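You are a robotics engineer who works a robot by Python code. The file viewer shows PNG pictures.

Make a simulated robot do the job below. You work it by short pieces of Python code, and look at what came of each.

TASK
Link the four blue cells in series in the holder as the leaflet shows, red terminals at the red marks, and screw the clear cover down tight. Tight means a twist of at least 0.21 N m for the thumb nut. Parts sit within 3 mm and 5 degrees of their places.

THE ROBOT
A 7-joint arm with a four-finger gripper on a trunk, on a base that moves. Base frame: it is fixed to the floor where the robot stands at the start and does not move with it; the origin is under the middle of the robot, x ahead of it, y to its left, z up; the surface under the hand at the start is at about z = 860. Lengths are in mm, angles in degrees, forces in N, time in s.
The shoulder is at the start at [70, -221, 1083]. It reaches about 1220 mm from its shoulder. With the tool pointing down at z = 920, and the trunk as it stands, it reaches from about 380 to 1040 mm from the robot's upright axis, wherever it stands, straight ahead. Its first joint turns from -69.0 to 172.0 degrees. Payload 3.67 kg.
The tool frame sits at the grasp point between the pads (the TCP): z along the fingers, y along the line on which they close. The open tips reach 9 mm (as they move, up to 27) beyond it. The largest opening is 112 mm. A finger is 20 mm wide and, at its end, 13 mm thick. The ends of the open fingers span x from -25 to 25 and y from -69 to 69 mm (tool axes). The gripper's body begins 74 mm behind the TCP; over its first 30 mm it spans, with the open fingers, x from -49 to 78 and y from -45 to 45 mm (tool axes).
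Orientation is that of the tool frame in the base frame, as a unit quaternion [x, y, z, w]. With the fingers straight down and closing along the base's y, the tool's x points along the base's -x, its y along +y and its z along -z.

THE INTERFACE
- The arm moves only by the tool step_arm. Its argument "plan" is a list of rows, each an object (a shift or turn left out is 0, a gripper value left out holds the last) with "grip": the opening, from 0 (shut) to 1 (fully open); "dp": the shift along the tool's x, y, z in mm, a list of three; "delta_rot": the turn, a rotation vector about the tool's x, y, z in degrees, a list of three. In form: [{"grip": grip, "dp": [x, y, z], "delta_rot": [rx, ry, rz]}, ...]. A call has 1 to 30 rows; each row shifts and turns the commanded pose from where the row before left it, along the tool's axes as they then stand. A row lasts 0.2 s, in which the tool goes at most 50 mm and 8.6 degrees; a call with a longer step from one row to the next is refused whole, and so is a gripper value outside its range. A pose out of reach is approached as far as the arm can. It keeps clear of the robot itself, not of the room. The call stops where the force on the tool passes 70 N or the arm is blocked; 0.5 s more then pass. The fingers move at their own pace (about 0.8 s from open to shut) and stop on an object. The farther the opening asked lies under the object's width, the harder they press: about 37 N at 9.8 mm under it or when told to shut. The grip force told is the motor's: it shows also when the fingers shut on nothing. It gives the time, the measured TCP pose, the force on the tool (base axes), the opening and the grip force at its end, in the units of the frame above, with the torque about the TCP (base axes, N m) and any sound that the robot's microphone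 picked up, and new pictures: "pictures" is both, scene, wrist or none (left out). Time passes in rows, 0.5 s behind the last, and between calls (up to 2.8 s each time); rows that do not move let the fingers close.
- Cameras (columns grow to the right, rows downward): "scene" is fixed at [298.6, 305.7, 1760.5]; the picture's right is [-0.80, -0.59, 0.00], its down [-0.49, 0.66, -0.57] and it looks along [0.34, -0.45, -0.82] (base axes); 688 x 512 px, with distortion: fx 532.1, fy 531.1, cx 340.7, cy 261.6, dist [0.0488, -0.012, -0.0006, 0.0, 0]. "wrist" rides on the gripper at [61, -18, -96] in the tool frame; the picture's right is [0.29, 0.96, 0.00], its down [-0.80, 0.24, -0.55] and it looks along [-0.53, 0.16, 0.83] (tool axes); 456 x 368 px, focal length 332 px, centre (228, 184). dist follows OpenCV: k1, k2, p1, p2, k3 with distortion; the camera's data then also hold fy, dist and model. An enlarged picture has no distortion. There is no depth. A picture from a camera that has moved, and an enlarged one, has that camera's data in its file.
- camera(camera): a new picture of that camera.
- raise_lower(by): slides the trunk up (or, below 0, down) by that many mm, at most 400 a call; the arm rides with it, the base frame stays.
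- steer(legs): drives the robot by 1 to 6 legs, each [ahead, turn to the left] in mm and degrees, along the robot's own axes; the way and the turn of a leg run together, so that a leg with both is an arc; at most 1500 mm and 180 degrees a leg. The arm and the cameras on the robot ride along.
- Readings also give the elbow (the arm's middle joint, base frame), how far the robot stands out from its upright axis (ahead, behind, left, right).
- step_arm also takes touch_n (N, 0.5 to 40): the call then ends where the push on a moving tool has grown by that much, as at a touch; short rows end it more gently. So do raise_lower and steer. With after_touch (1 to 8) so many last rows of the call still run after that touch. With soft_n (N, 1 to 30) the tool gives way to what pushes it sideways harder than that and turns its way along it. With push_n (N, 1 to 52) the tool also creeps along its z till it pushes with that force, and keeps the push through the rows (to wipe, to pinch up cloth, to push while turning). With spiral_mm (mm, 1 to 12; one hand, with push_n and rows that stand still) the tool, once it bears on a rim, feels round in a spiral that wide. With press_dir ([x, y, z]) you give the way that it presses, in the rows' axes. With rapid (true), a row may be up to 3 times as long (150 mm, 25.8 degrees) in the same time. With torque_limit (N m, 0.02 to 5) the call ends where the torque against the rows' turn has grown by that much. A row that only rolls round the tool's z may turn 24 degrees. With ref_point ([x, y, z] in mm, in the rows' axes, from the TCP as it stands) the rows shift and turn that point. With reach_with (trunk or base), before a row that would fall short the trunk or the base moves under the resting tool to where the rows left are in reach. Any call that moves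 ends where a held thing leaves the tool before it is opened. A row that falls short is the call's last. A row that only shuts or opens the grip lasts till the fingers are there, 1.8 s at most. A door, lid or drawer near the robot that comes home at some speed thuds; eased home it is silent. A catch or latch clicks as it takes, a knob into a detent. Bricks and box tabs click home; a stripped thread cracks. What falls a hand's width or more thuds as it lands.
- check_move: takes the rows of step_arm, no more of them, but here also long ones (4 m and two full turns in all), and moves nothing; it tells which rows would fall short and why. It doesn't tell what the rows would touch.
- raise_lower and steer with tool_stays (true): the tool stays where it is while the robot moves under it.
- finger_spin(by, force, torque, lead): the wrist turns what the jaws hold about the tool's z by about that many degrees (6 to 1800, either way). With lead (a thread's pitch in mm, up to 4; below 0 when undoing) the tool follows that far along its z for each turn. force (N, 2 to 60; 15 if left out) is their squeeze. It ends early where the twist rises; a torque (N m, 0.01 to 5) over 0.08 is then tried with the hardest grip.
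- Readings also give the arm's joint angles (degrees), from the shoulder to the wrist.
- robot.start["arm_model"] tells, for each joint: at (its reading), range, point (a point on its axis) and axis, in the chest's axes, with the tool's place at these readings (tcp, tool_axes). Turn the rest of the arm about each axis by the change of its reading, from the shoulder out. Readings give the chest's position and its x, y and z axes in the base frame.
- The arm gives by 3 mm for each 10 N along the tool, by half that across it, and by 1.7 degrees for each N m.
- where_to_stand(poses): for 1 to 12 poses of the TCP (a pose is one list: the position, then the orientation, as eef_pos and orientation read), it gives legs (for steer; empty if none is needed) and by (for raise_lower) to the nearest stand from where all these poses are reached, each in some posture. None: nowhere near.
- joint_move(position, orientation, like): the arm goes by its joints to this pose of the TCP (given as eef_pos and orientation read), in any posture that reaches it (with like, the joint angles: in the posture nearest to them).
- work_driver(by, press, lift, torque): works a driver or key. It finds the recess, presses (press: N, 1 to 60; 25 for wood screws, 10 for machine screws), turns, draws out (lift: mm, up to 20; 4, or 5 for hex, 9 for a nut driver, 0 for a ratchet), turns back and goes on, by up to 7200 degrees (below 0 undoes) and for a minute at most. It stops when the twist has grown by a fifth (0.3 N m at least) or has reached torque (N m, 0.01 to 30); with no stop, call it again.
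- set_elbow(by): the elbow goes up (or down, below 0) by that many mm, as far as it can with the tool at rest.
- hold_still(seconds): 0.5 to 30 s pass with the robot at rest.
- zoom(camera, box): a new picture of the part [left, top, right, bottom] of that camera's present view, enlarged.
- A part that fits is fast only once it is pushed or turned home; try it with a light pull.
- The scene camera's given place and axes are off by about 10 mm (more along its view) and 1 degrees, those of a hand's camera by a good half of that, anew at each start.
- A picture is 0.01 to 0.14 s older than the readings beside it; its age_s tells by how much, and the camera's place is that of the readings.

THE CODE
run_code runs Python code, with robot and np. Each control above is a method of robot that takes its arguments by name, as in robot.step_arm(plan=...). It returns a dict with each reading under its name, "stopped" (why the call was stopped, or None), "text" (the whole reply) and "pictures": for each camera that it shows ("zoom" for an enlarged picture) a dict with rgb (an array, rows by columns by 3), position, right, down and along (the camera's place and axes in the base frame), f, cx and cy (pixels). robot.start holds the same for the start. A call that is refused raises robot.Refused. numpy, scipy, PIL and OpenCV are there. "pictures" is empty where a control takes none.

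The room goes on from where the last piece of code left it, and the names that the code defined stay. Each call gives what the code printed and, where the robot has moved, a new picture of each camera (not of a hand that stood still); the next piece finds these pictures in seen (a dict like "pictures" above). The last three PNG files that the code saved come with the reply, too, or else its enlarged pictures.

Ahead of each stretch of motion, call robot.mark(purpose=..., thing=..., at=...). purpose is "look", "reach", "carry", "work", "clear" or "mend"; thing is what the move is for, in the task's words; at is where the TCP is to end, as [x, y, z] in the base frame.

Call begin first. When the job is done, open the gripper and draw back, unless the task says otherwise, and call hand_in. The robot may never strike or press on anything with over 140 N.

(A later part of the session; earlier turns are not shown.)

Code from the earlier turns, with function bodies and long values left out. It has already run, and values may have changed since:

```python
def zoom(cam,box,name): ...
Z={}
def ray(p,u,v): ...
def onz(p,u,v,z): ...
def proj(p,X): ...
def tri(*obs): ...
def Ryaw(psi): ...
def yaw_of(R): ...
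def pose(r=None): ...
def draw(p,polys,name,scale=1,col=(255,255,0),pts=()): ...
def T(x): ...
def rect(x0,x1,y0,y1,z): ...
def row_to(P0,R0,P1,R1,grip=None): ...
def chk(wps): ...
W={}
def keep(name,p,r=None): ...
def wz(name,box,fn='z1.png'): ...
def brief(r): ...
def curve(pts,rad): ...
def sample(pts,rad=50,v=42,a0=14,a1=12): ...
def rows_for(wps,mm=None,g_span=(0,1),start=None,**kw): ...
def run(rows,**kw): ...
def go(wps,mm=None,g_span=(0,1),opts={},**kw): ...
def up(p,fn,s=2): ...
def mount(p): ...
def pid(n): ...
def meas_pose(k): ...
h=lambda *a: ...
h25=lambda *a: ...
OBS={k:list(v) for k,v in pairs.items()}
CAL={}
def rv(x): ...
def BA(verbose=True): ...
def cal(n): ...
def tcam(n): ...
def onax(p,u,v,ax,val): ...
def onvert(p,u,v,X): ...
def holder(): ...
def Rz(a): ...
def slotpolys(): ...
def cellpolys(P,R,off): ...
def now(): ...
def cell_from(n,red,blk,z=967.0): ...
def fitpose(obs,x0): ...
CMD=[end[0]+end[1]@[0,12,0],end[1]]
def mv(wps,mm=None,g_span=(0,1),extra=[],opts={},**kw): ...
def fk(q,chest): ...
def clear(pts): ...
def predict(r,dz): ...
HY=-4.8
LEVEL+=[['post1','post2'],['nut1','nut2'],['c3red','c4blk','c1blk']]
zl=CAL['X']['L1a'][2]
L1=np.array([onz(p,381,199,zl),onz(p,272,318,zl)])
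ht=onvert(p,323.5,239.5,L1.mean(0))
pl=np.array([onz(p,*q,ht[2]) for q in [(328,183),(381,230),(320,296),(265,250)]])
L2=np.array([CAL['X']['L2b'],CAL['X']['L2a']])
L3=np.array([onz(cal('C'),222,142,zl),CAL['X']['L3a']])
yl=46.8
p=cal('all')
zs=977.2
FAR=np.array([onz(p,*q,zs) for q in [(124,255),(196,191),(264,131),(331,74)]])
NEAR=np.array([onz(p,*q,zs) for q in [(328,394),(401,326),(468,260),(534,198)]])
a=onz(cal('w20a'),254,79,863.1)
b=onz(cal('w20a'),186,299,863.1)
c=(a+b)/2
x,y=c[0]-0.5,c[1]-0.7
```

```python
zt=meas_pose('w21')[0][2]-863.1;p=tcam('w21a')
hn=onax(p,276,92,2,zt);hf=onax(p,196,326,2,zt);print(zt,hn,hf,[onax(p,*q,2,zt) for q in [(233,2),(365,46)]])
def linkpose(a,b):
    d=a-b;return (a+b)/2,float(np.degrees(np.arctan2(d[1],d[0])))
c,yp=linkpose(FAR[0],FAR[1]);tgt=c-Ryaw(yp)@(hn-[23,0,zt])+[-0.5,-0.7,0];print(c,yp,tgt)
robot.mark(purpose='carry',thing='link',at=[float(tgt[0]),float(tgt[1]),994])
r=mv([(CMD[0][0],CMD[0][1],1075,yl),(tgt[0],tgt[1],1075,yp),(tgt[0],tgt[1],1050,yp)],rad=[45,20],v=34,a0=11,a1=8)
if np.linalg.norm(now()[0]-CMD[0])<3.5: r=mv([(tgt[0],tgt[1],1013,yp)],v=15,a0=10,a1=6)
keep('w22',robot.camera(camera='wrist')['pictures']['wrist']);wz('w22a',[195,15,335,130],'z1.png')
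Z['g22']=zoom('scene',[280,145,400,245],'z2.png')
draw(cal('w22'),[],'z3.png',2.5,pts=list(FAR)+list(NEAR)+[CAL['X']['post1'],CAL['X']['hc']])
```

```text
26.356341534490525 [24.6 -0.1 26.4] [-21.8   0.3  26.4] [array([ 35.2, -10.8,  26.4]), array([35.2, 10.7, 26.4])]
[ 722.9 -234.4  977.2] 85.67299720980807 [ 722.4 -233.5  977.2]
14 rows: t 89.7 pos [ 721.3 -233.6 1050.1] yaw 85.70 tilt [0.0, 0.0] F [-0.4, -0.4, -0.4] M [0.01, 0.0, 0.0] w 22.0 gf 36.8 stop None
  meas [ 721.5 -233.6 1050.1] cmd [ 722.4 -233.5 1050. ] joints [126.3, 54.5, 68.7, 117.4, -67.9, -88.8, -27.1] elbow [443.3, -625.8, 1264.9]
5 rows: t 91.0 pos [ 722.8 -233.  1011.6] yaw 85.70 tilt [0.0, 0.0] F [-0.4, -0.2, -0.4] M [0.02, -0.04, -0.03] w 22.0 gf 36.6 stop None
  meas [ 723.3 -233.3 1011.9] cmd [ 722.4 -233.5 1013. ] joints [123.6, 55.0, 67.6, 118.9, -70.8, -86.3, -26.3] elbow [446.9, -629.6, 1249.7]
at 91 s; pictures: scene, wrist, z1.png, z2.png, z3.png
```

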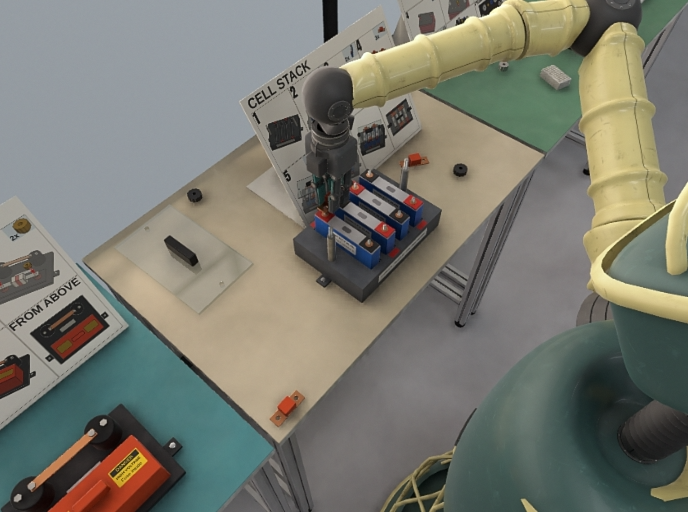

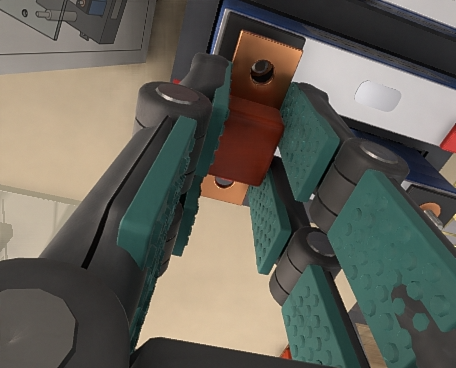

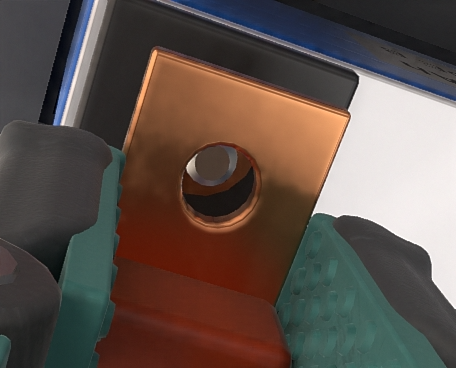

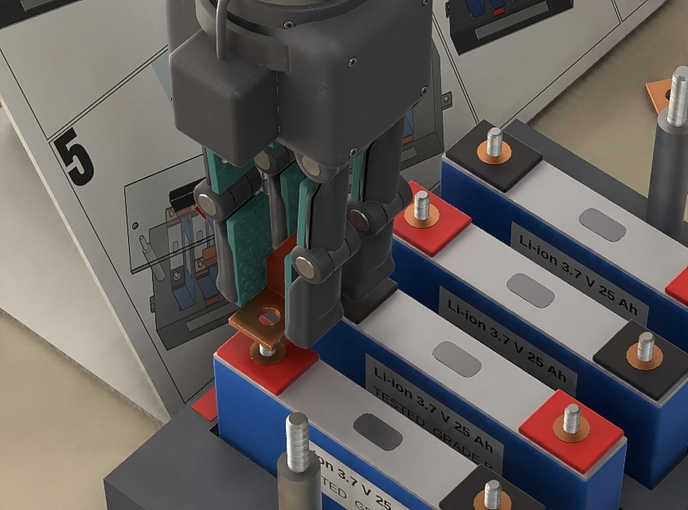

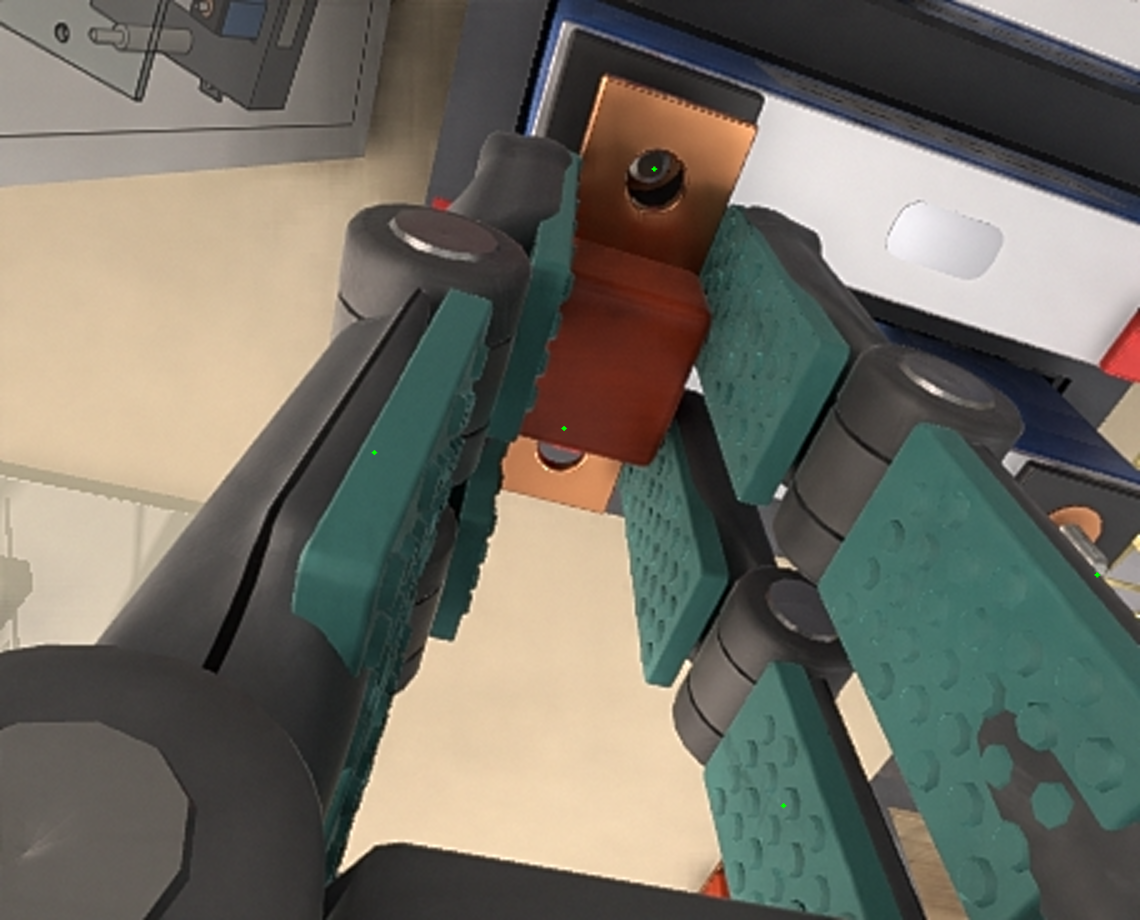

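```python
P,R=meas_pose('w22');p=tcam('w22a')
st=onax(p,211,163,2,P[2]-977.2);ho=onax(p,220,186,2,zt);print(st,ho)
print('far hole by scene',onz(cal('g22'),268,316,P[2]-zt),FAR[0])
d=R@np.r_[(st-ho)[:2],0];print(d)
assert np.linalg.norm(d)<2
x,y=CMD[0][0]+0.7*d[0],CMD[0][1]+0.7*d[1]
r=mv([(x,y,1010,yp),(x,y,988,yp)],rad=1,v=3,opts={'touch_n':6})
```

```text
[24.7 -0.4 34.7] [24.4  0.1 26.4]
far hole by scene [ 724.6 -212.   985.6] [ 724.6 -211.2  977.2]
[ 0.4 -0.3 -0. ]
9 rows: t 93.3 pos [ 723.4 -232.9  994.1] yaw 85.70 tilt [-0.08, 0.08] F [-0.1, -0.7, 0.7] M [-0.06, -0.06, -0.02] w 22.0 gf 36.1 stop stopped in row 9: the force on the tool changed by as much as was asked; the commanded pose now lies on the row's line, as far along as the tool got
  meas [ 723.4 -233.2  994.2] cmd [ 722.7 -233.7  994.1] joints [122.9, 55.0, 66.4, 119.5, -72.1, -84.8, -26.0] elbow [450.2, -627.2, 1246.9]
at 93 s; pictures: scene, wrist
```

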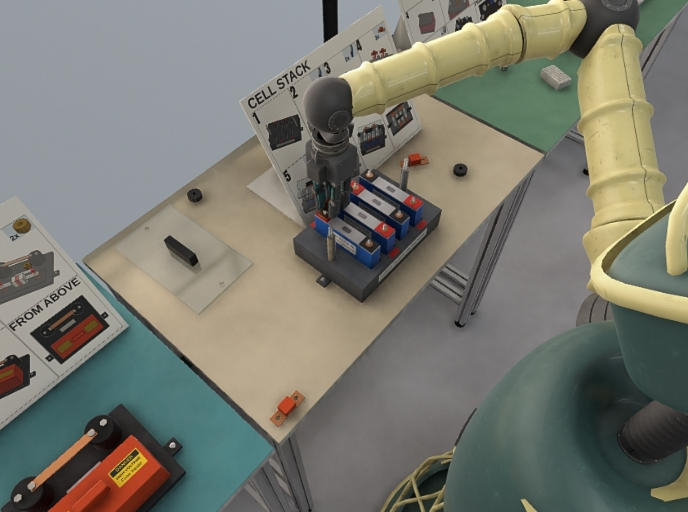

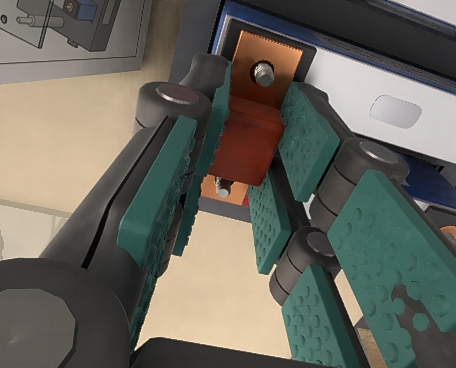

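```python
c=L3.mean(0);yl=50.4
print('leaflet foot',onz(cal('leaf'),528,286,862),onz(cal('w12'),290,235,862),onz(cal('w12'),150,226,862))
robot.mark(purpose='clear',thing='link',at=[float(a) for a in CMD[0]])
run([{'grip':32/112}])
robot.mark(purpose='reach',thing='link',at=[float(c[0]),float(c[1]),890])
r=mv([(CMD[0][0],CMD[0][1],1100,yp),(c[0]-0.5,c[1]-0.7,1100,yl),(c[0]-0.5,c[1]-0.7,985,yl)],mm=40,g_span=(0.4,0.7),rad=[45,50],v=36,a0=10,a1=7)
keep('w23',robot.camera(camera='wrist')['pictures']['wrist']);print(proj(cal('w23'),L3))
wz('w23a',[165,10,315,135],'z1.png')
Z['all2']=zoom('scene',[305,155,440,265],'z2.png')
```

```text
leaflet foot [ 745.3 -635.6  862. ] [ 776.7 -412.6  862. ] [ 760.8 -564.3  862. ]
1 rows: t 93.8 pos [ 722.9 -232.6  993.8] yaw 85.70 tilt [-0.08, 0.08] F [0.9, 0.8, 0.6] M [0.01, -0.01, 0.0] w 32.0 gf 0.1 stop None
   mean force [0.04, 0.19, 0.19]
18 rows: t 97.9 pos [ 702.9 -527.2  984.6] yaw 50.57 tilt [-0.26, 0.01] F [0.5, -0.1, 0.2] M [0.01, -0.02, 0.0] w 40.4 gf 0.0 stop None
  meas [ 702.8 -527.6  984.7] cmd [ 702.9 -528.8  985. ] joints [131.1, 80.5, 58.8, 111.4, -80.9, -96.6, -21.0] elbow [268.7, -731.1, 1148.7]
[[247.3  33.1]
 [225.  105. ]]
at 98 s; pictures: scene, wrist, z1.png, z2.png
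```

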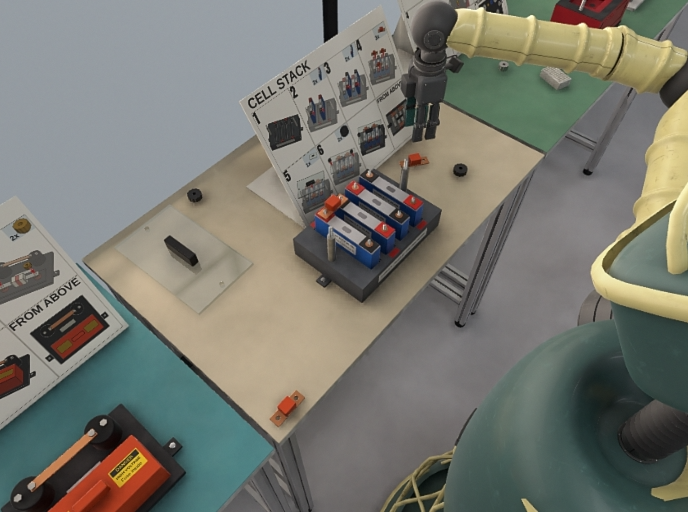

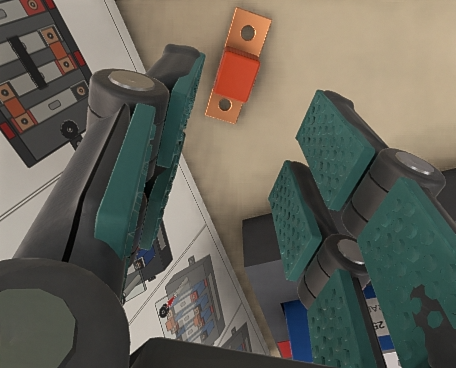

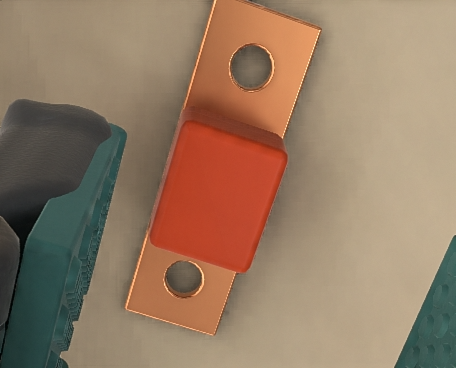

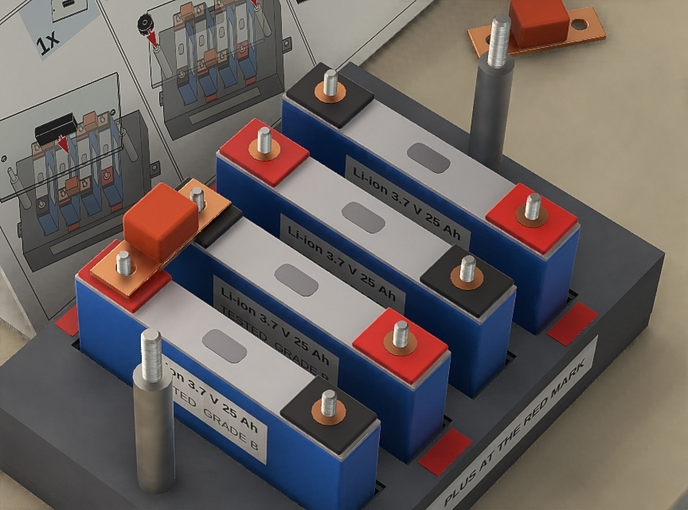

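```python
a=onz(cal('w23a'),251,67,863.1);b=onz(cal('w23a'),184,279,863.1);c,yy=linkpose(b,a);print(c,yy)
x,y=c[0]-0.2,c[1]-1.0;yl=50.2
r=mv([(x,y,916,yl)],mm=34,v=20,a0=10,a1=7)
if np.linalg.norm(now()[0]-CMD[0])<3.5:
    r=mv([(x,y,890.3,yl)],v=6,opts={'touch_n':4})
    if not r['stopped'] and np.linalg.norm(now()[0]-CMD[0])<3: r=run([{'grip':0}])
keep('w24',robot.camera(camera='wrist')['pictures']['wrist']);wz('w24a',[150,30,330,200],'z2.png')
```

```text
[ 703.2 -528.2  863.1] 50.083902620514884
6 rows: t 99.4 pos [ 701.8 -528.9  915.8] yaw 50.05 tilt [-0.15, 0.06] F [0.6, -0.6, -0.2] M [0.0, 0.01, 0.0] w 34.2 gf 0.0 stop None
  meas [ 702.2 -528.9  916.1] cmd [ 703.  -529.2  916. ] joints [127.8, 81.4, 54.9, 112.6, -84.3, -90.4, -20.6] elbow [269.4, -731.8, 1134.6]
5 rows: t 100.8 pos [ 703.1 -528.5  890.9] yaw 50.05 tilt [-0.15, 0.06] F [0.0, 0.8, -0.4] M [-0.04, 0.02, -0.01] w 34.2 gf 0.0 stop None
  meas [ 703.5 -528.5  890.4] cmd [ 703.  -529.2  890.3] joints [126.4, 81.4, 53.4, 112.8, -85.6, -87.8, -20.5] elbow [270.1, -733.3, 1133.7]
1 rows: t 101.6 pos [ 702.4 -528.8  891. ] yaw 50.05 tilt [-0.05, 0.1] F [0.3, -0.1, 1.9] M [0.01, -0.01, 0.02] w 22.3 gf 36.4 stop None
   mean force [0.11, 0.08, 0.38]
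at 102 s; pictures: scene, wrist, z2.png
```

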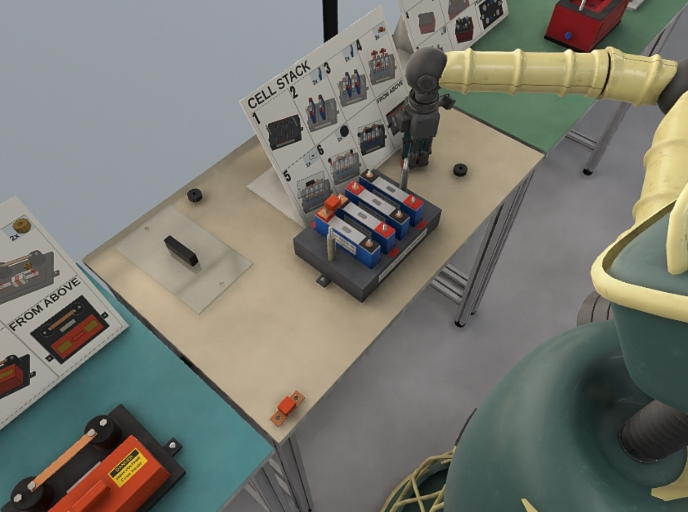

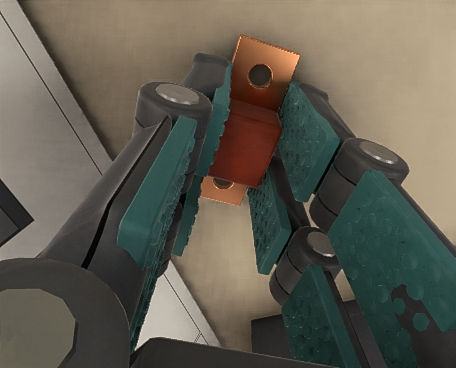

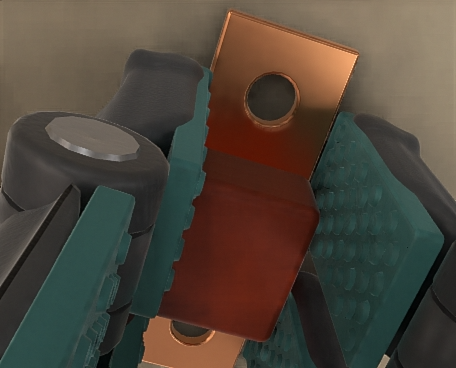

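```python
zt=meas_pose('w24')[0][2]-863.1;p=tcam('w24a')
hn=onax(p,271,99,2,zt);hf=onax(p,192,329,2,zt);print(zt,hn,hf,[onax(p,*q,2,zt) for q in [(230,10),(358,54)]])
c,yp=linkpose(FAR[2],FAR[3]);yp=84.8;tgt=c-Ryaw(yp)@(hn-[23,0,zt])+[-0.3,-0.6,0];print(c,yp,tgt)
robot.mark(purpose='carry',thing='link',at=[float(tgt[0]),float(tgt[1]),995])
r=mv([(CMD[0][0],CMD[0][1],1090,yl),(tgt[0],tgt[1],1090,yp),(tgt[0],tgt[1],1055,yp)],rad=[45,28],v=34,a0=11,a1=8)
if np.linalg.norm(now()[0]-CMD[0])<3.5: r=mv([(tgt[0],tgt[1],1013.5,yp)],v=15,a0=10,a1=6)
keep('w25',robot.camera(camera='wrist')['pictures']['wrist']);wz('w25a',[195,15,335,130],'z1.png')
Z['g25']=zoom('scene',[300,130,420,230],'z2.png')
```

```text
28.706293005903376 [22.8 -0.1 28.7] [-24.1   0.2  28.7] [array([ 33.7, -10.7,  28.7]), array([33.4, 10.7, 28.7])]
[ 715.3 -325.5  977.2] 84.8 [ 714.9 -326.3  977.2]
16 rows: t 105.5 pos [ 716.3 -326.2 1056.3] yaw 84.81 tilt [-0.16, 0.01] F [-0.9, 0.1, -1.4] M [0.0, 0.0, 0.0] w 22.3 gf 37.1 stop None
  meas [ 714.9 -325.4 1056.1] cmd [ 714.9 -326.3 1055. ] joints [129.1, 63.2, 66.4, 116.8, -69.9, -93.3, -34.2] elbow [382.3, -671.7, 1239.3]
5 rows: t 107.5 pos [ 715.  -326.6 1014.5] yaw 84.81 tilt [-0.16, 0.01] F [0.4, -0.1, 0.0] M [-0.01, -0.01, -0.02] w 22.3 gf 37.0 stop None
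  meas [ 715.5 -326.1 1014.4] cmd [ 714.9 -326.3 1013.5] joints [127.3, 63.9, 64.0, 118.6, -72.6, -89.9, -33.8] elbow [384.0, -673.9, 1228.8]
at 108 s; pictures: scene, wrist, z1.png, z2.png
```

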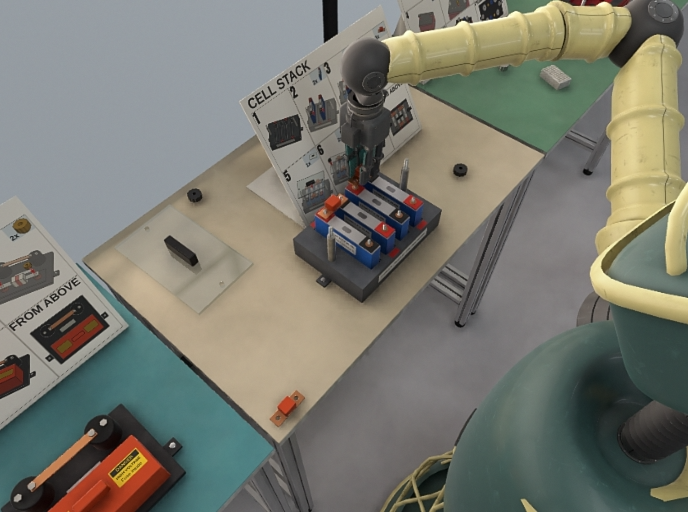

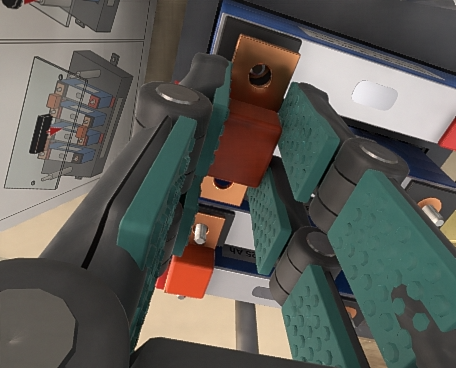

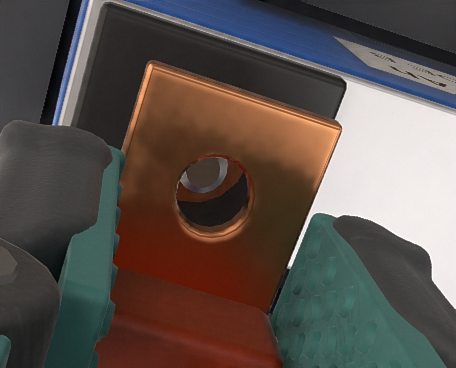

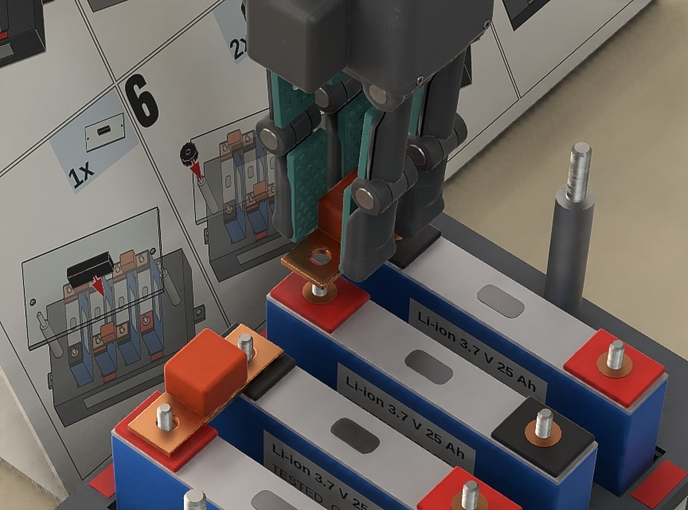

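```python
P,R=meas_pose('w25');p=tcam('w25a');zt=28.3
st=onax(p,203,171,2,P[2]-977.2);ho=onax(p,213,197,2,zt);print(st,ho)
print('far hole by scene',onz(cal('g25'),320,256,P[2]-zt),FAR[2])
d=R@np.r_[(st-ho)[:2],0];print(d)
assert np.linalg.norm(d)<2
x,y=CMD[0][0]+0.7*d[0],CMD[0][1]+0.8*d[1]
r=mv([(x,y,1011,yp),(x,y,989,yp)],rad=1,v=3,opts={'touch_n':6})
```

```text
[23.1 -0.6 37.2] [22.6  0.1 28.3]
far hole by scene [ 717.4 -303.   986.1] [ 717.5 -302.9  977.2]
[ 0.6 -0.5  0. ]
9 rows: t 109.9 pos [ 714.4 -326.9  996.4] yaw 84.57 tilt [-0.08, -0.08] F [0.2, 0.3, 2.1] M [0.02, 0.04, -0.01] w 22.3 gf 36.9 stop stopped in row 9: the force on the tool changed by as much as was asked; the commanded pose now lies on the row's line, as far along as the tool got
  meas [ 715.  -326.5  996.8] cmd [ 715.3 -326.7  996.8] joints [125.3, 64.4, 64.2, 119.2, -74.2, -88.8, -33.6] elbow [389.3, -675.8, 1217.1]
at 110 s; pictures: scene, wrist
```

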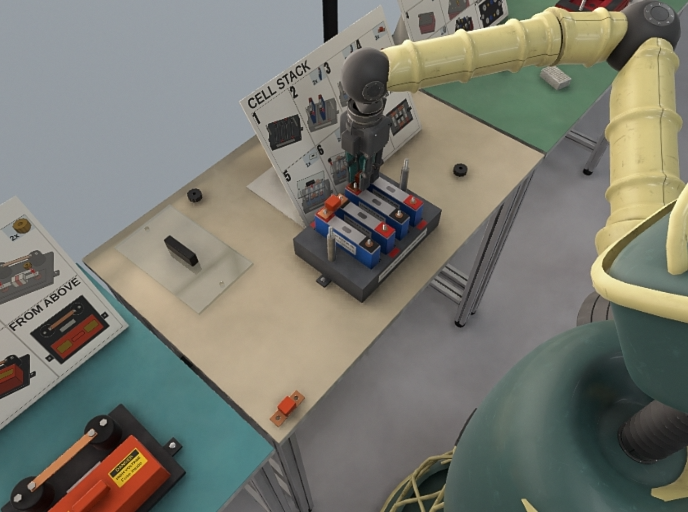

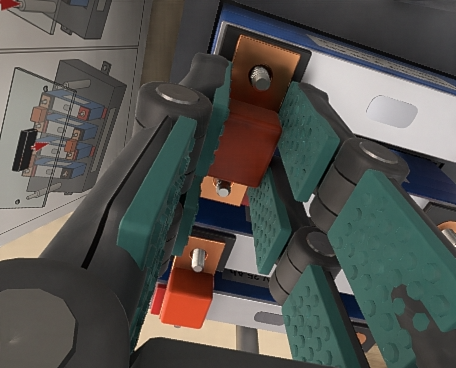

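```python
c=L1.mean(0);yl=86.0
robot.mark(purpose='clear',thing='link',at=[float(a) for a in CMD[0]])
run([{'grip':32/112}])
robot.mark(purpose='reach',thing='link',at=[float(c[0]),float(c[1]),890])
r=mv([(CMD[0][0],CMD[0][1],1115,yp),(620,-40,1115,yl),(c[0]-0.5,c[1]-1,1060,yl),(c[0]-0.5,c[1]-1,985,yl)],mm=40,g_span=(0.4,0.7),rad=[50,60,40],v=38,a0=10,a1=7)
keep('w26',robot.camera(camera='wrist')['pictures']['wrist']);print(proj(cal('w26'),L1))
wz('w26a',[165,5,315,130],'z1.png')
```

```text
1 rows: t 110.8 pos [ 714.4 -326.8  995.9] yaw 84.57 tilt [-0.08, -0.08] F [0.2, 0.3, 0.6] M [-0.02, 0.0, 0.01] w 32.2 gf 0.1 stop None
   mean force [0.03, -0.21, 0.78]
21 rows: t 115.5 pos [568.7 112.3 983.8] yaw 86.19 tilt [0.0, 0.0] F [0.5, 0.5, 0.2] M [-0.03, 0.01, -0.01] w 39.3 gf 0.1 stop None
  meas [568.7 112.2 983.6] cmd [567.2 110.1 985. ] joints [126.2, 16.5, 72.3, 124.3, -62.9, -67.1, 10.4] elbow [585.7, -338.4, 1378.4]
[[250.2  31.3]
 [227.4 104. ]]
at 115 s; pictures: scene, wrist, z1.png
```

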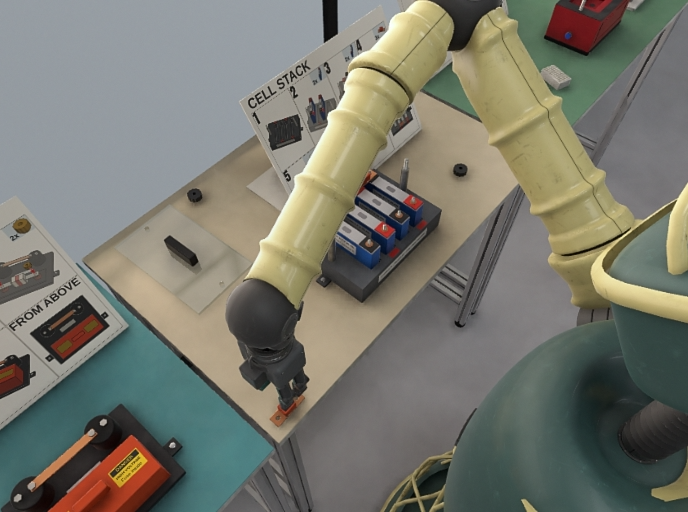

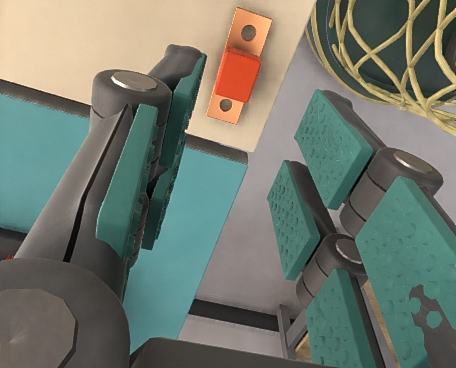

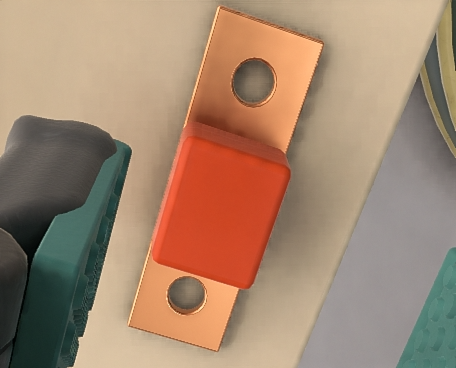

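```python
a=onz(cal('w26a'),254,82,863.1);b=onz(cal('w26a'),187,296,863.1);c,yy=linkpose(b,a);print(c,yy)
x,y=c[0]-1.0,c[1]-1.7
r=mv([(x,y,917,yl)],mm=34,v=20,a0=10,a1=7)
if np.linalg.norm(now()[0]-CMD[0])<3.8:
    r=mv([(x,y,890.8,yl)],v=6,opts={'touch_n':4})
    if not r['stopped'] and np.linalg.norm(now()[0]-CMD[0])<3.5: r=run([{'grip':0}])
keep('w27',robot.camera(camera='wrist')['pictures']['wrist']);wz('w27a',[150,30,330,200],'z2.png')
```

```text
[568.3 112.3 863.1] 85.99519809533162
6 rows: t 117.1 pos [568.2 111.5 915.3] yaw 86.19 tilt [-0.08, 0.08] F [0.0, -0.2, -0.7] M [-0.03, 0.0, 0.01] w 33.6 gf 0.0 stop None
  meas [568.  111.5 916.4] cmd [567.3 110.6 917. ] joints [122.9, 14.2, 67.5, 125.8, -69.3, -62.1, 13.7] elbow [608.7, -318.3, 1352.5]
5 rows: t 118.6 pos [569.1 112.7 891.4] yaw 86.19 tilt [-0.08, 0.08] F [0.2, -0.2, -0.1] M [0.0, 0.03, 0.0] w 33.6 gf 0.0 stop None
  meas [569.  112.1 891.6] cmd [567.3 110.6 890.8] joints [121.3, 13.3, 65.9, 126.0, -72.0, -60.6, 15.1] elbow [614.9, -309.7, 1338.9]
1 rows: t 119.1 pos [569.2 112.5 891.3] yaw 86.19 tilt [-0.08, 0.08] F [0.0, -0.4, 0.3] M [0.04, 0.01, 0.01] w 21.7 gf 36.9 stop None
   mean force [0.22, 0.1, 0.2]
at 119 s; pictures: scene, wrist, z2.png
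```

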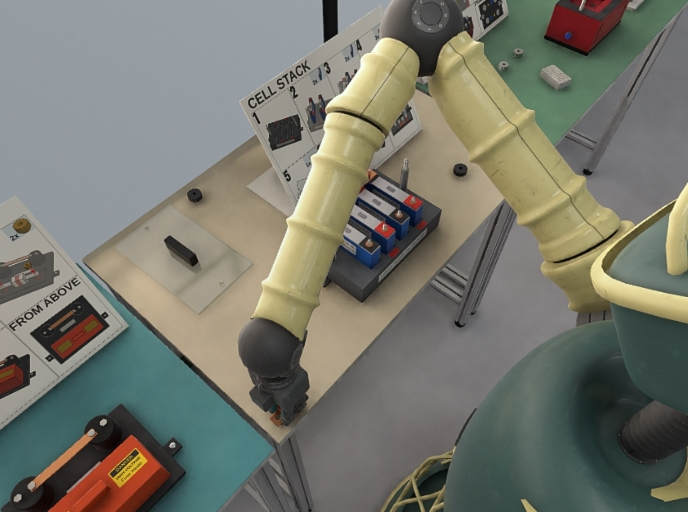

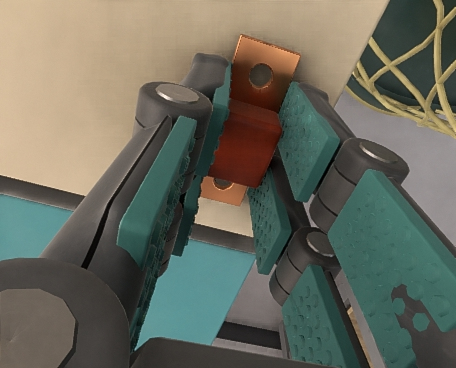

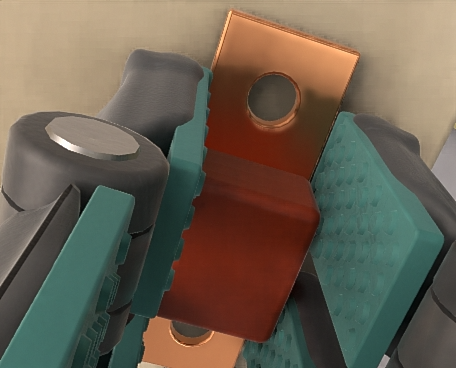

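```python
zt=28.3;p=tcam('w27a')
hn=onax(p,273,99,2,zt);print(hn)
c,yp=linkpose(NEAR[1],NEAR[2]);print(c,yp);yp=85.7;tgt=c-Ryaw(yp)@(hn-[23,0,zt])+[0,-0.6,0]
robot.mark(purpose='carry',thing='link',at=[float(tgt[0]),float(tgt[1]),996])
r=mv([(CMD[0][0],CMD[0][1],1000,yl),(578,0,1100,yl),(tgt[0],tgt[1],1100,yp),(tgt[0],tgt[1],1058,yp)],rad=[50,60,35],v=38,a0=11,a1=8)
if np.linalg.norm(now()[0]-CMD[0])<3.5: r=mv([(tgt[0],tgt[1],1013.5,yp)],v=15,a0=10,a1=6)
keep('w28',robot.camera(camera='wrist')['pictures']['wrist']);wz('w28a',[195,15,335,130],'z1.png')
Z['g28']=zoom('scene',[325,160,445,260],'z2.png')
```

```text
[23.   0.1 28.3]
[ 607.7 -270.4  977.2] 85.85674280037213
19 rows: t 123.3 pos [ 607.2 -270.6 1056.9] yaw 85.70 tilt [0.08, -0.08] F [0.1, -0.1, -0.6] M [0.0, 0.01, 0.01] w 21.7 gf 37.0 stop None
  meas [ 607.6 -270.7 1057.5] cmd [ 607.9 -271.  1058. ] joints [133.1, 65.5, 68.2, 131.3, -65.6, -92.4, -22.8] elbow [358.0, -679.4, 1242.0]
5 rows: t 124.6 pos [ 607.8 -270.9 1013. ] yaw 85.70 tilt [0.08, -0.08] F [-0.1, -0.7, -0.4] M [0.03, -0.02, 0.06] w 21.7 gf 37.1 stop None
  meas [ 608.6 -270.7 1013.5] cmd [ 607.9 -271.  1013.5] joints [130.8, 66.1, 65.2, 133.3, -69.8, -89.0, -22.3] elbow [360.9, -683.5, 1230.6]
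at 125 s; pictures: scene, wrist, z1.png, z2.png
```

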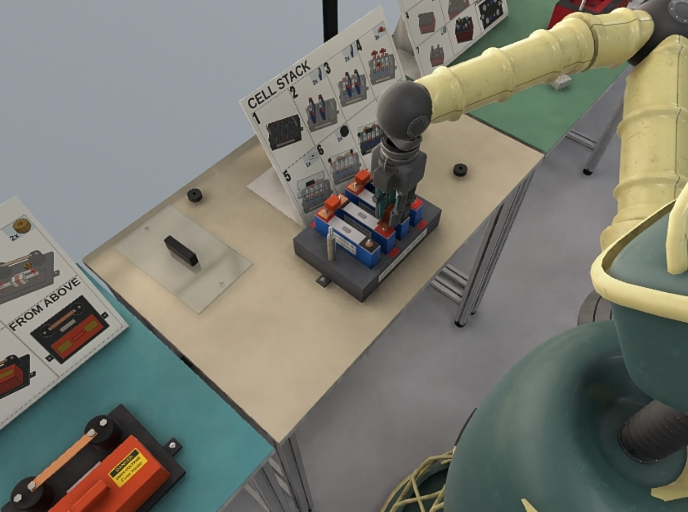

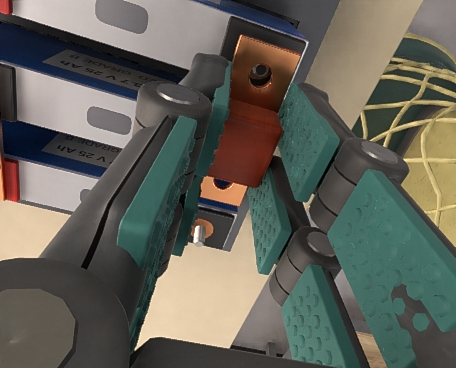

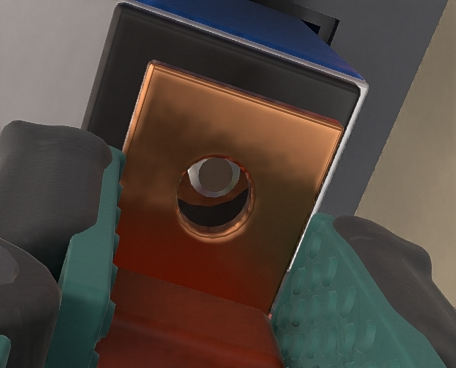

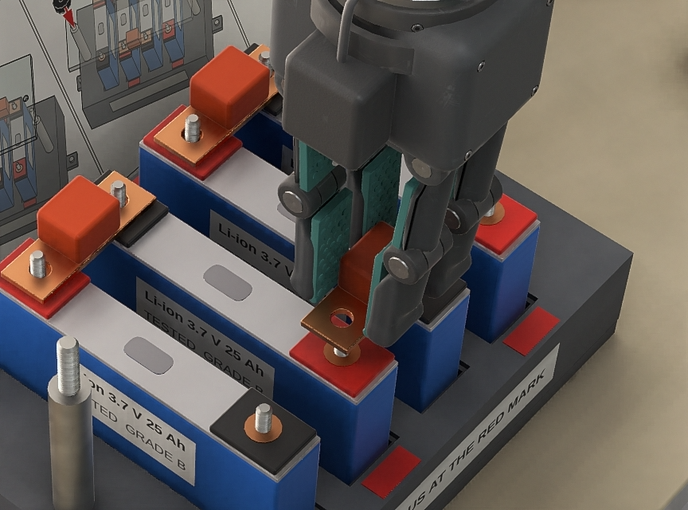

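```python
P,R=meas_pose('w28');p=tcam('w28a')
st=onax(p,217,175,2,P[2]-977.2);ho=onax(p,215,197,2,zt);print(st,ho)
print('far hole by scene',onz(cal('g28'),342,318,P[2]-zt),NEAR[1])
d=R@np.r_[(st-ho)[:2],0];print(d)
assert np.linalg.norm(d)<2
x,y=CMD[0][0]+0.8*d[0],CMD[0][1]+0.8*d[1]
r=mv([(x,y,1011,yp),(x,y,989,yp)],rad=1,v=3,opts={'touch_n':6})
```

```text
[23.3  1.  36.3] [22.7  0.3 28.3]
far hole by scene [ 610.5 -247.8  985.2] [ 609.4 -247.5  977.2]
[-0.8 -0.5 -0. ]
9 rows: t 126.9 pos [ 608.4 -271.5  996.6] yaw 85.70 tilt [-0.01, -0.16] F [1.2, -0.5, 1.3] M [-0.02, 0.04, -0.02] w 21.7 gf 36.5 stop stopped in row 9: the force on the tool changed by as much as was asked; the commanded pose now lies on the row's line, as far along as the tool got
  meas [ 608.1 -270.7  996.2] cmd [ 607.3 -271.4  996.2] joints [130.0, 66.3, 63.9, 134.1, -71.6, -87.6, -22.0] elbow [360.8, -683.5, 1226.4]
at 127 s; pictures: scene, wrist
```

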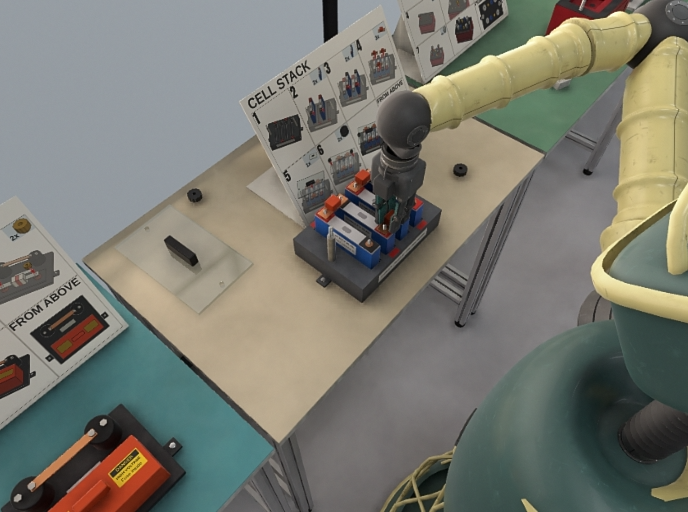

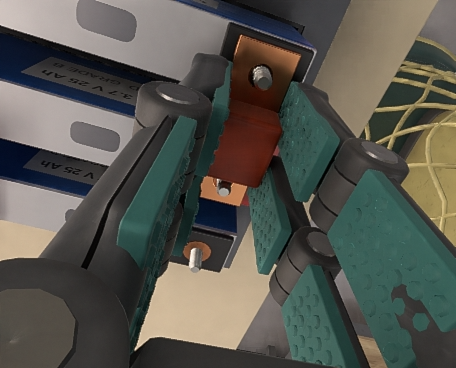

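```python
Z['cvh']=zoom('scene',[125,212,240,298],'z1.png')
Z['cv2']=zoom('scene',[165,240,280,325],'z2.png')
up(W['w1c'],'z3.png')
```

```text
at 127 s; pictures: z1.png, z2.png, z3.png
```

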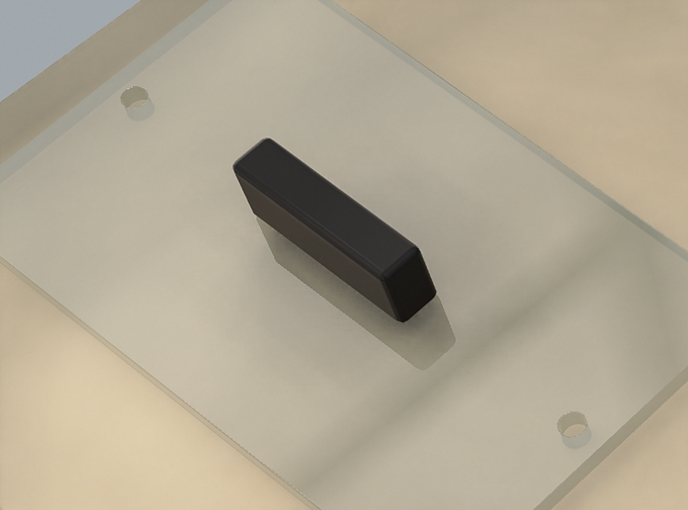

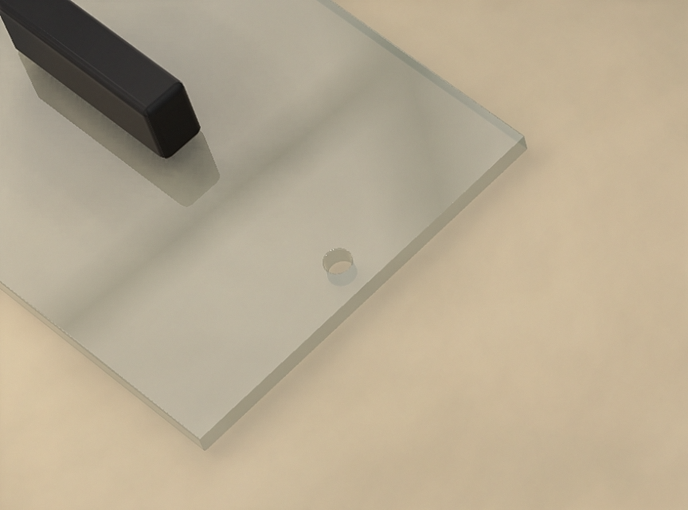

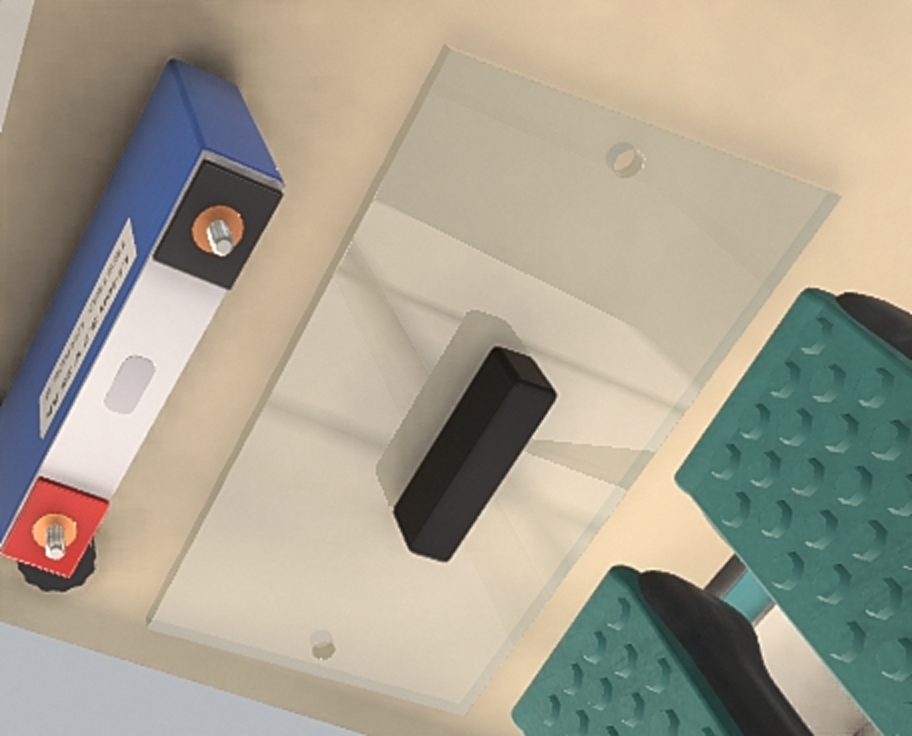

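```python
p=cal('cvh');h1=onz(p,134,97,866.3);h2=onz(p,572,424,866.3);cc,yc=linkpose(h1,h2);print(h1,h2,cc,yc,np.linalg.norm(h1-h2),'dia',np.linalg.norm(onz(p,557,424,866.3)-onz(p,587,424,866.3)))
ht=onvert(p,326,207,cc);print('handle top',ht)
pl=np.array([onz(p,*q,ht[2]) for q in [(232,166),(269,136),(420,247),(383,279)]]);print(np.linalg.norm(pl-np.roll(pl,1,0),axis=1))
print('hole by wrist',onz(cal('w20c'),186,121,866.3))
robot.mark(purpose='clear',thing='link',at=[float(a) for a in CMD[0]])
run([{'grip':32/112}])
robot.mark(purpose='reach',thing='clear cover',at=[float(cc[0]),float(cc[1]),898])
r=mv([(CMD[0][0],CMD[0][1],1110,yp),(800,-90,1110,30),(cc[0]-0.5,cc[1]-1,1060,yc),(cc[0]-0.5,cc[1]-1,995,yc)],mm=40,g_span=(0.4,0.7),rad=[50,60,40],v=38,a0=10,a1=7)
keep('w29',robot.camera(camera='wrist')['pictures']['wrist'])
draw(cal('w29'),[pl],'z1.png',2.5,pts=[h1])
Z['all3']=zoom('scene',[305,155,440,265],'z2.png')
```

```text
[1064.1  -17.6  866.3] [836.   -8.2 866.3] [950.1 -12.9 866.3] -2.3667584610343035 228.28609128577688 dia 10.229335650258177
handle top [949.9 -13.4 894.4]
[77.5 16.8 77.4 17. ]
hole by wrist [837.1  -5.5 866.3]
1 rows: t 127.5 pos [ 607.9 -271.3  996.2] yaw 85.70 tilt [-0.01, -0.16] F [0.1, 1.0, -0.4] M [0.03, 0.0, 0.01] w 31.9 gf 0.2 stop None
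   mean force [0.14, -0.27, 0.95]
20 rows: t 131.8 pos [949.3 -13.6 993.2] yaw -2.41 tilt [0.23, 0.11] F [-0.2, 0.2, 0.7] M [-0.01, 0.0, -0.01] w 40.0 gf 0.1 stop None
  meas [949.8 -12.9 993.7] cmd [949.6 -13.9 995. ] joints [120.1, 17.1, 56.4, 79.2, -56.0, -74.8, 51.0] elbow [617.5, -344.3, 1318.5]
at 132 s; pictures: scene, wrist, z1.png, z2.png
```

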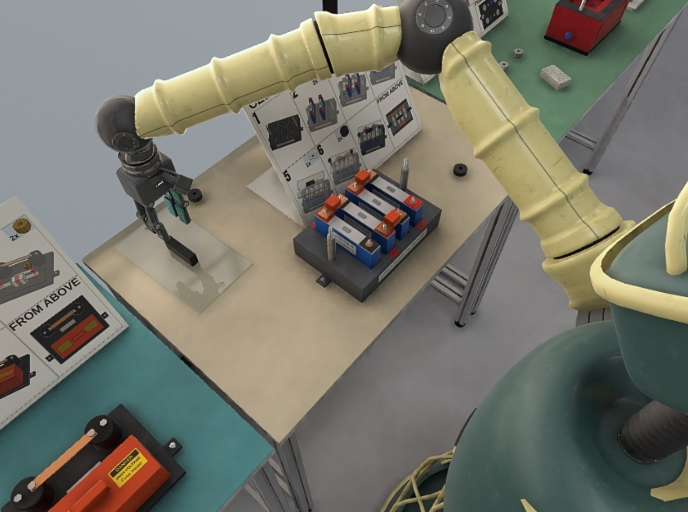

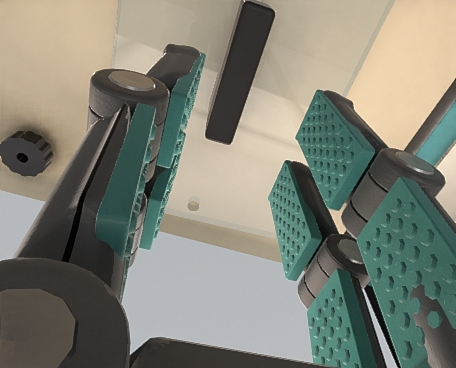

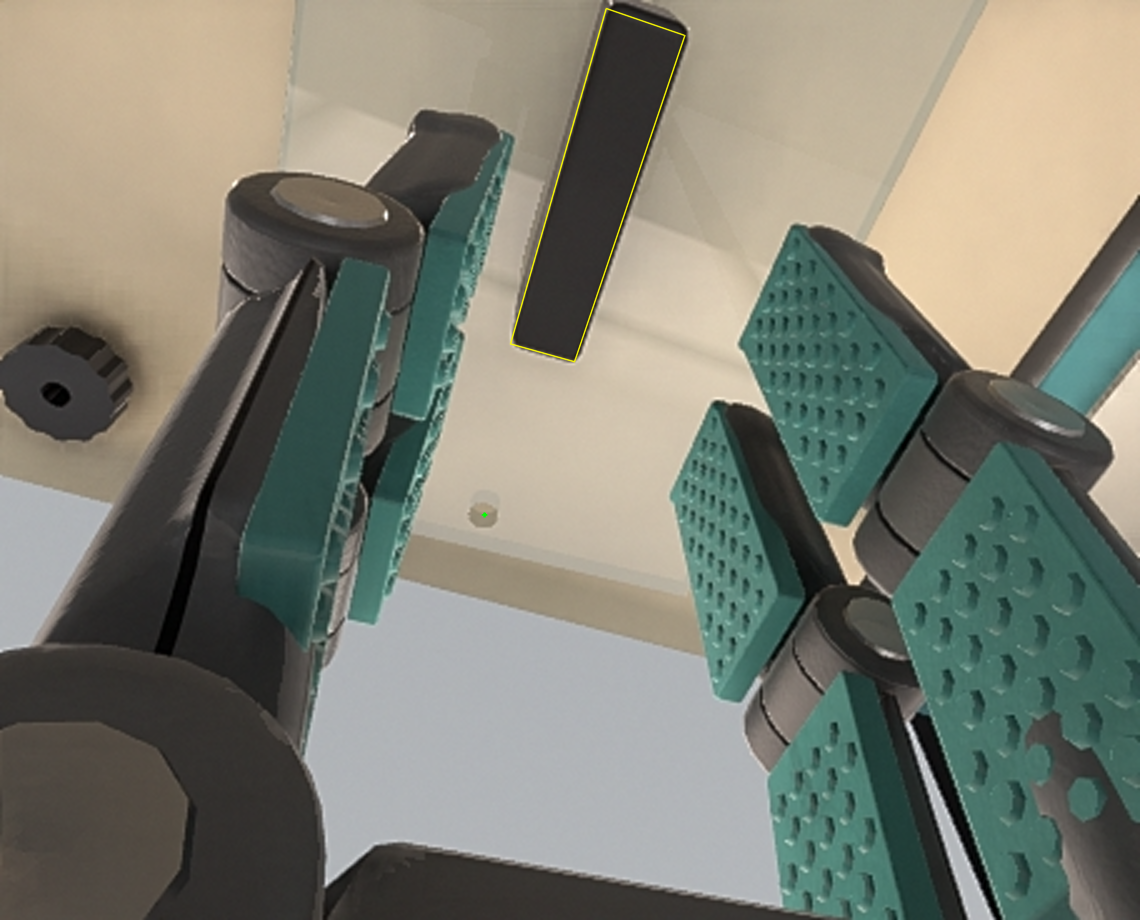

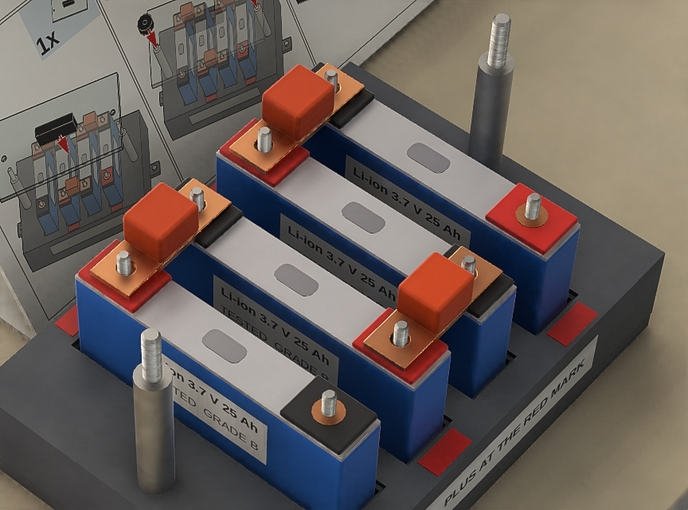

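```python
wz('w29n',[0,115,90,190],'z1.png')
predict(r,-98)
x,y=cc[0]-0.3,cc[1]-1.0
r=mv([(x,y,932,yc)],mm=32,v=20,a0=10,a1=7)
if np.linalg.norm(now()[0]-CMD[0])<3.8:
    r=mv([(x,y,898,yc)],v=6,opts={'touch_n':4})
    if not r['stopped'] and np.linalg.norm(now()[0]-CMD[0])<3.5: r=run([{'grip':0}])
keep('w30',robot.camera(camera='wrist')['pictures']['wrist']);wz('w30a',[130,250,230,330],'z2.png')
Z['g30']=zoom('scene',[105,195,265,320],'z3.png')
```

```text
pred tcp [949.5 -12.6 895.5] elbow [ 638.8 -343.7 1278.4] axis to leaflet 138.70427974530728
6 rows: t 133.6 pos [949.6 -12.  930.3] yaw -2.29 tilt [-0.23, 0.0] F [0.9, 0.4, -0.4] M [-0.06, -0.01, 0.01] w 31.4 gf 0.1 stop None
  meas [949.7 -12.4 930.4] cmd [949.8 -13.9 932. ] joints [116.5, 17.0, 55.3, 80.7, -59.3, -70.9, 52.8] elbow [633.3, -346.6, 1292.5]
6 rows: t 135.4 pos [950.6 -14.9 896.5] yaw -2.29 tilt [-0.23, 0.0] F [0.2, 1.1, -0.8] M [-0.04, -0.01, -0.02] w 31.4 gf 0.0 stop None
  meas [951.2 -14.3 896.6] cmd [949.8 -13.9 898. ] joints [115.0, 16.6, 53.6, 81.1, -59.9, -68.2, 52.9] elbow [638.7, -345.6, 1277.2]
1 rows: t 136.0 pos [950.9 -15.  896.2] yaw -2.29 tilt [-0.11, 0.0] F [0.2, 0.2, 0.8] M [-0.27, -0.02, -0.02] w 17.9 gf 36.3 stop None
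   mean force [0.31, 0.17, 0.51]
at 136 s; pictures: scene, wrist, z1.png, z2.png, z3.png
```

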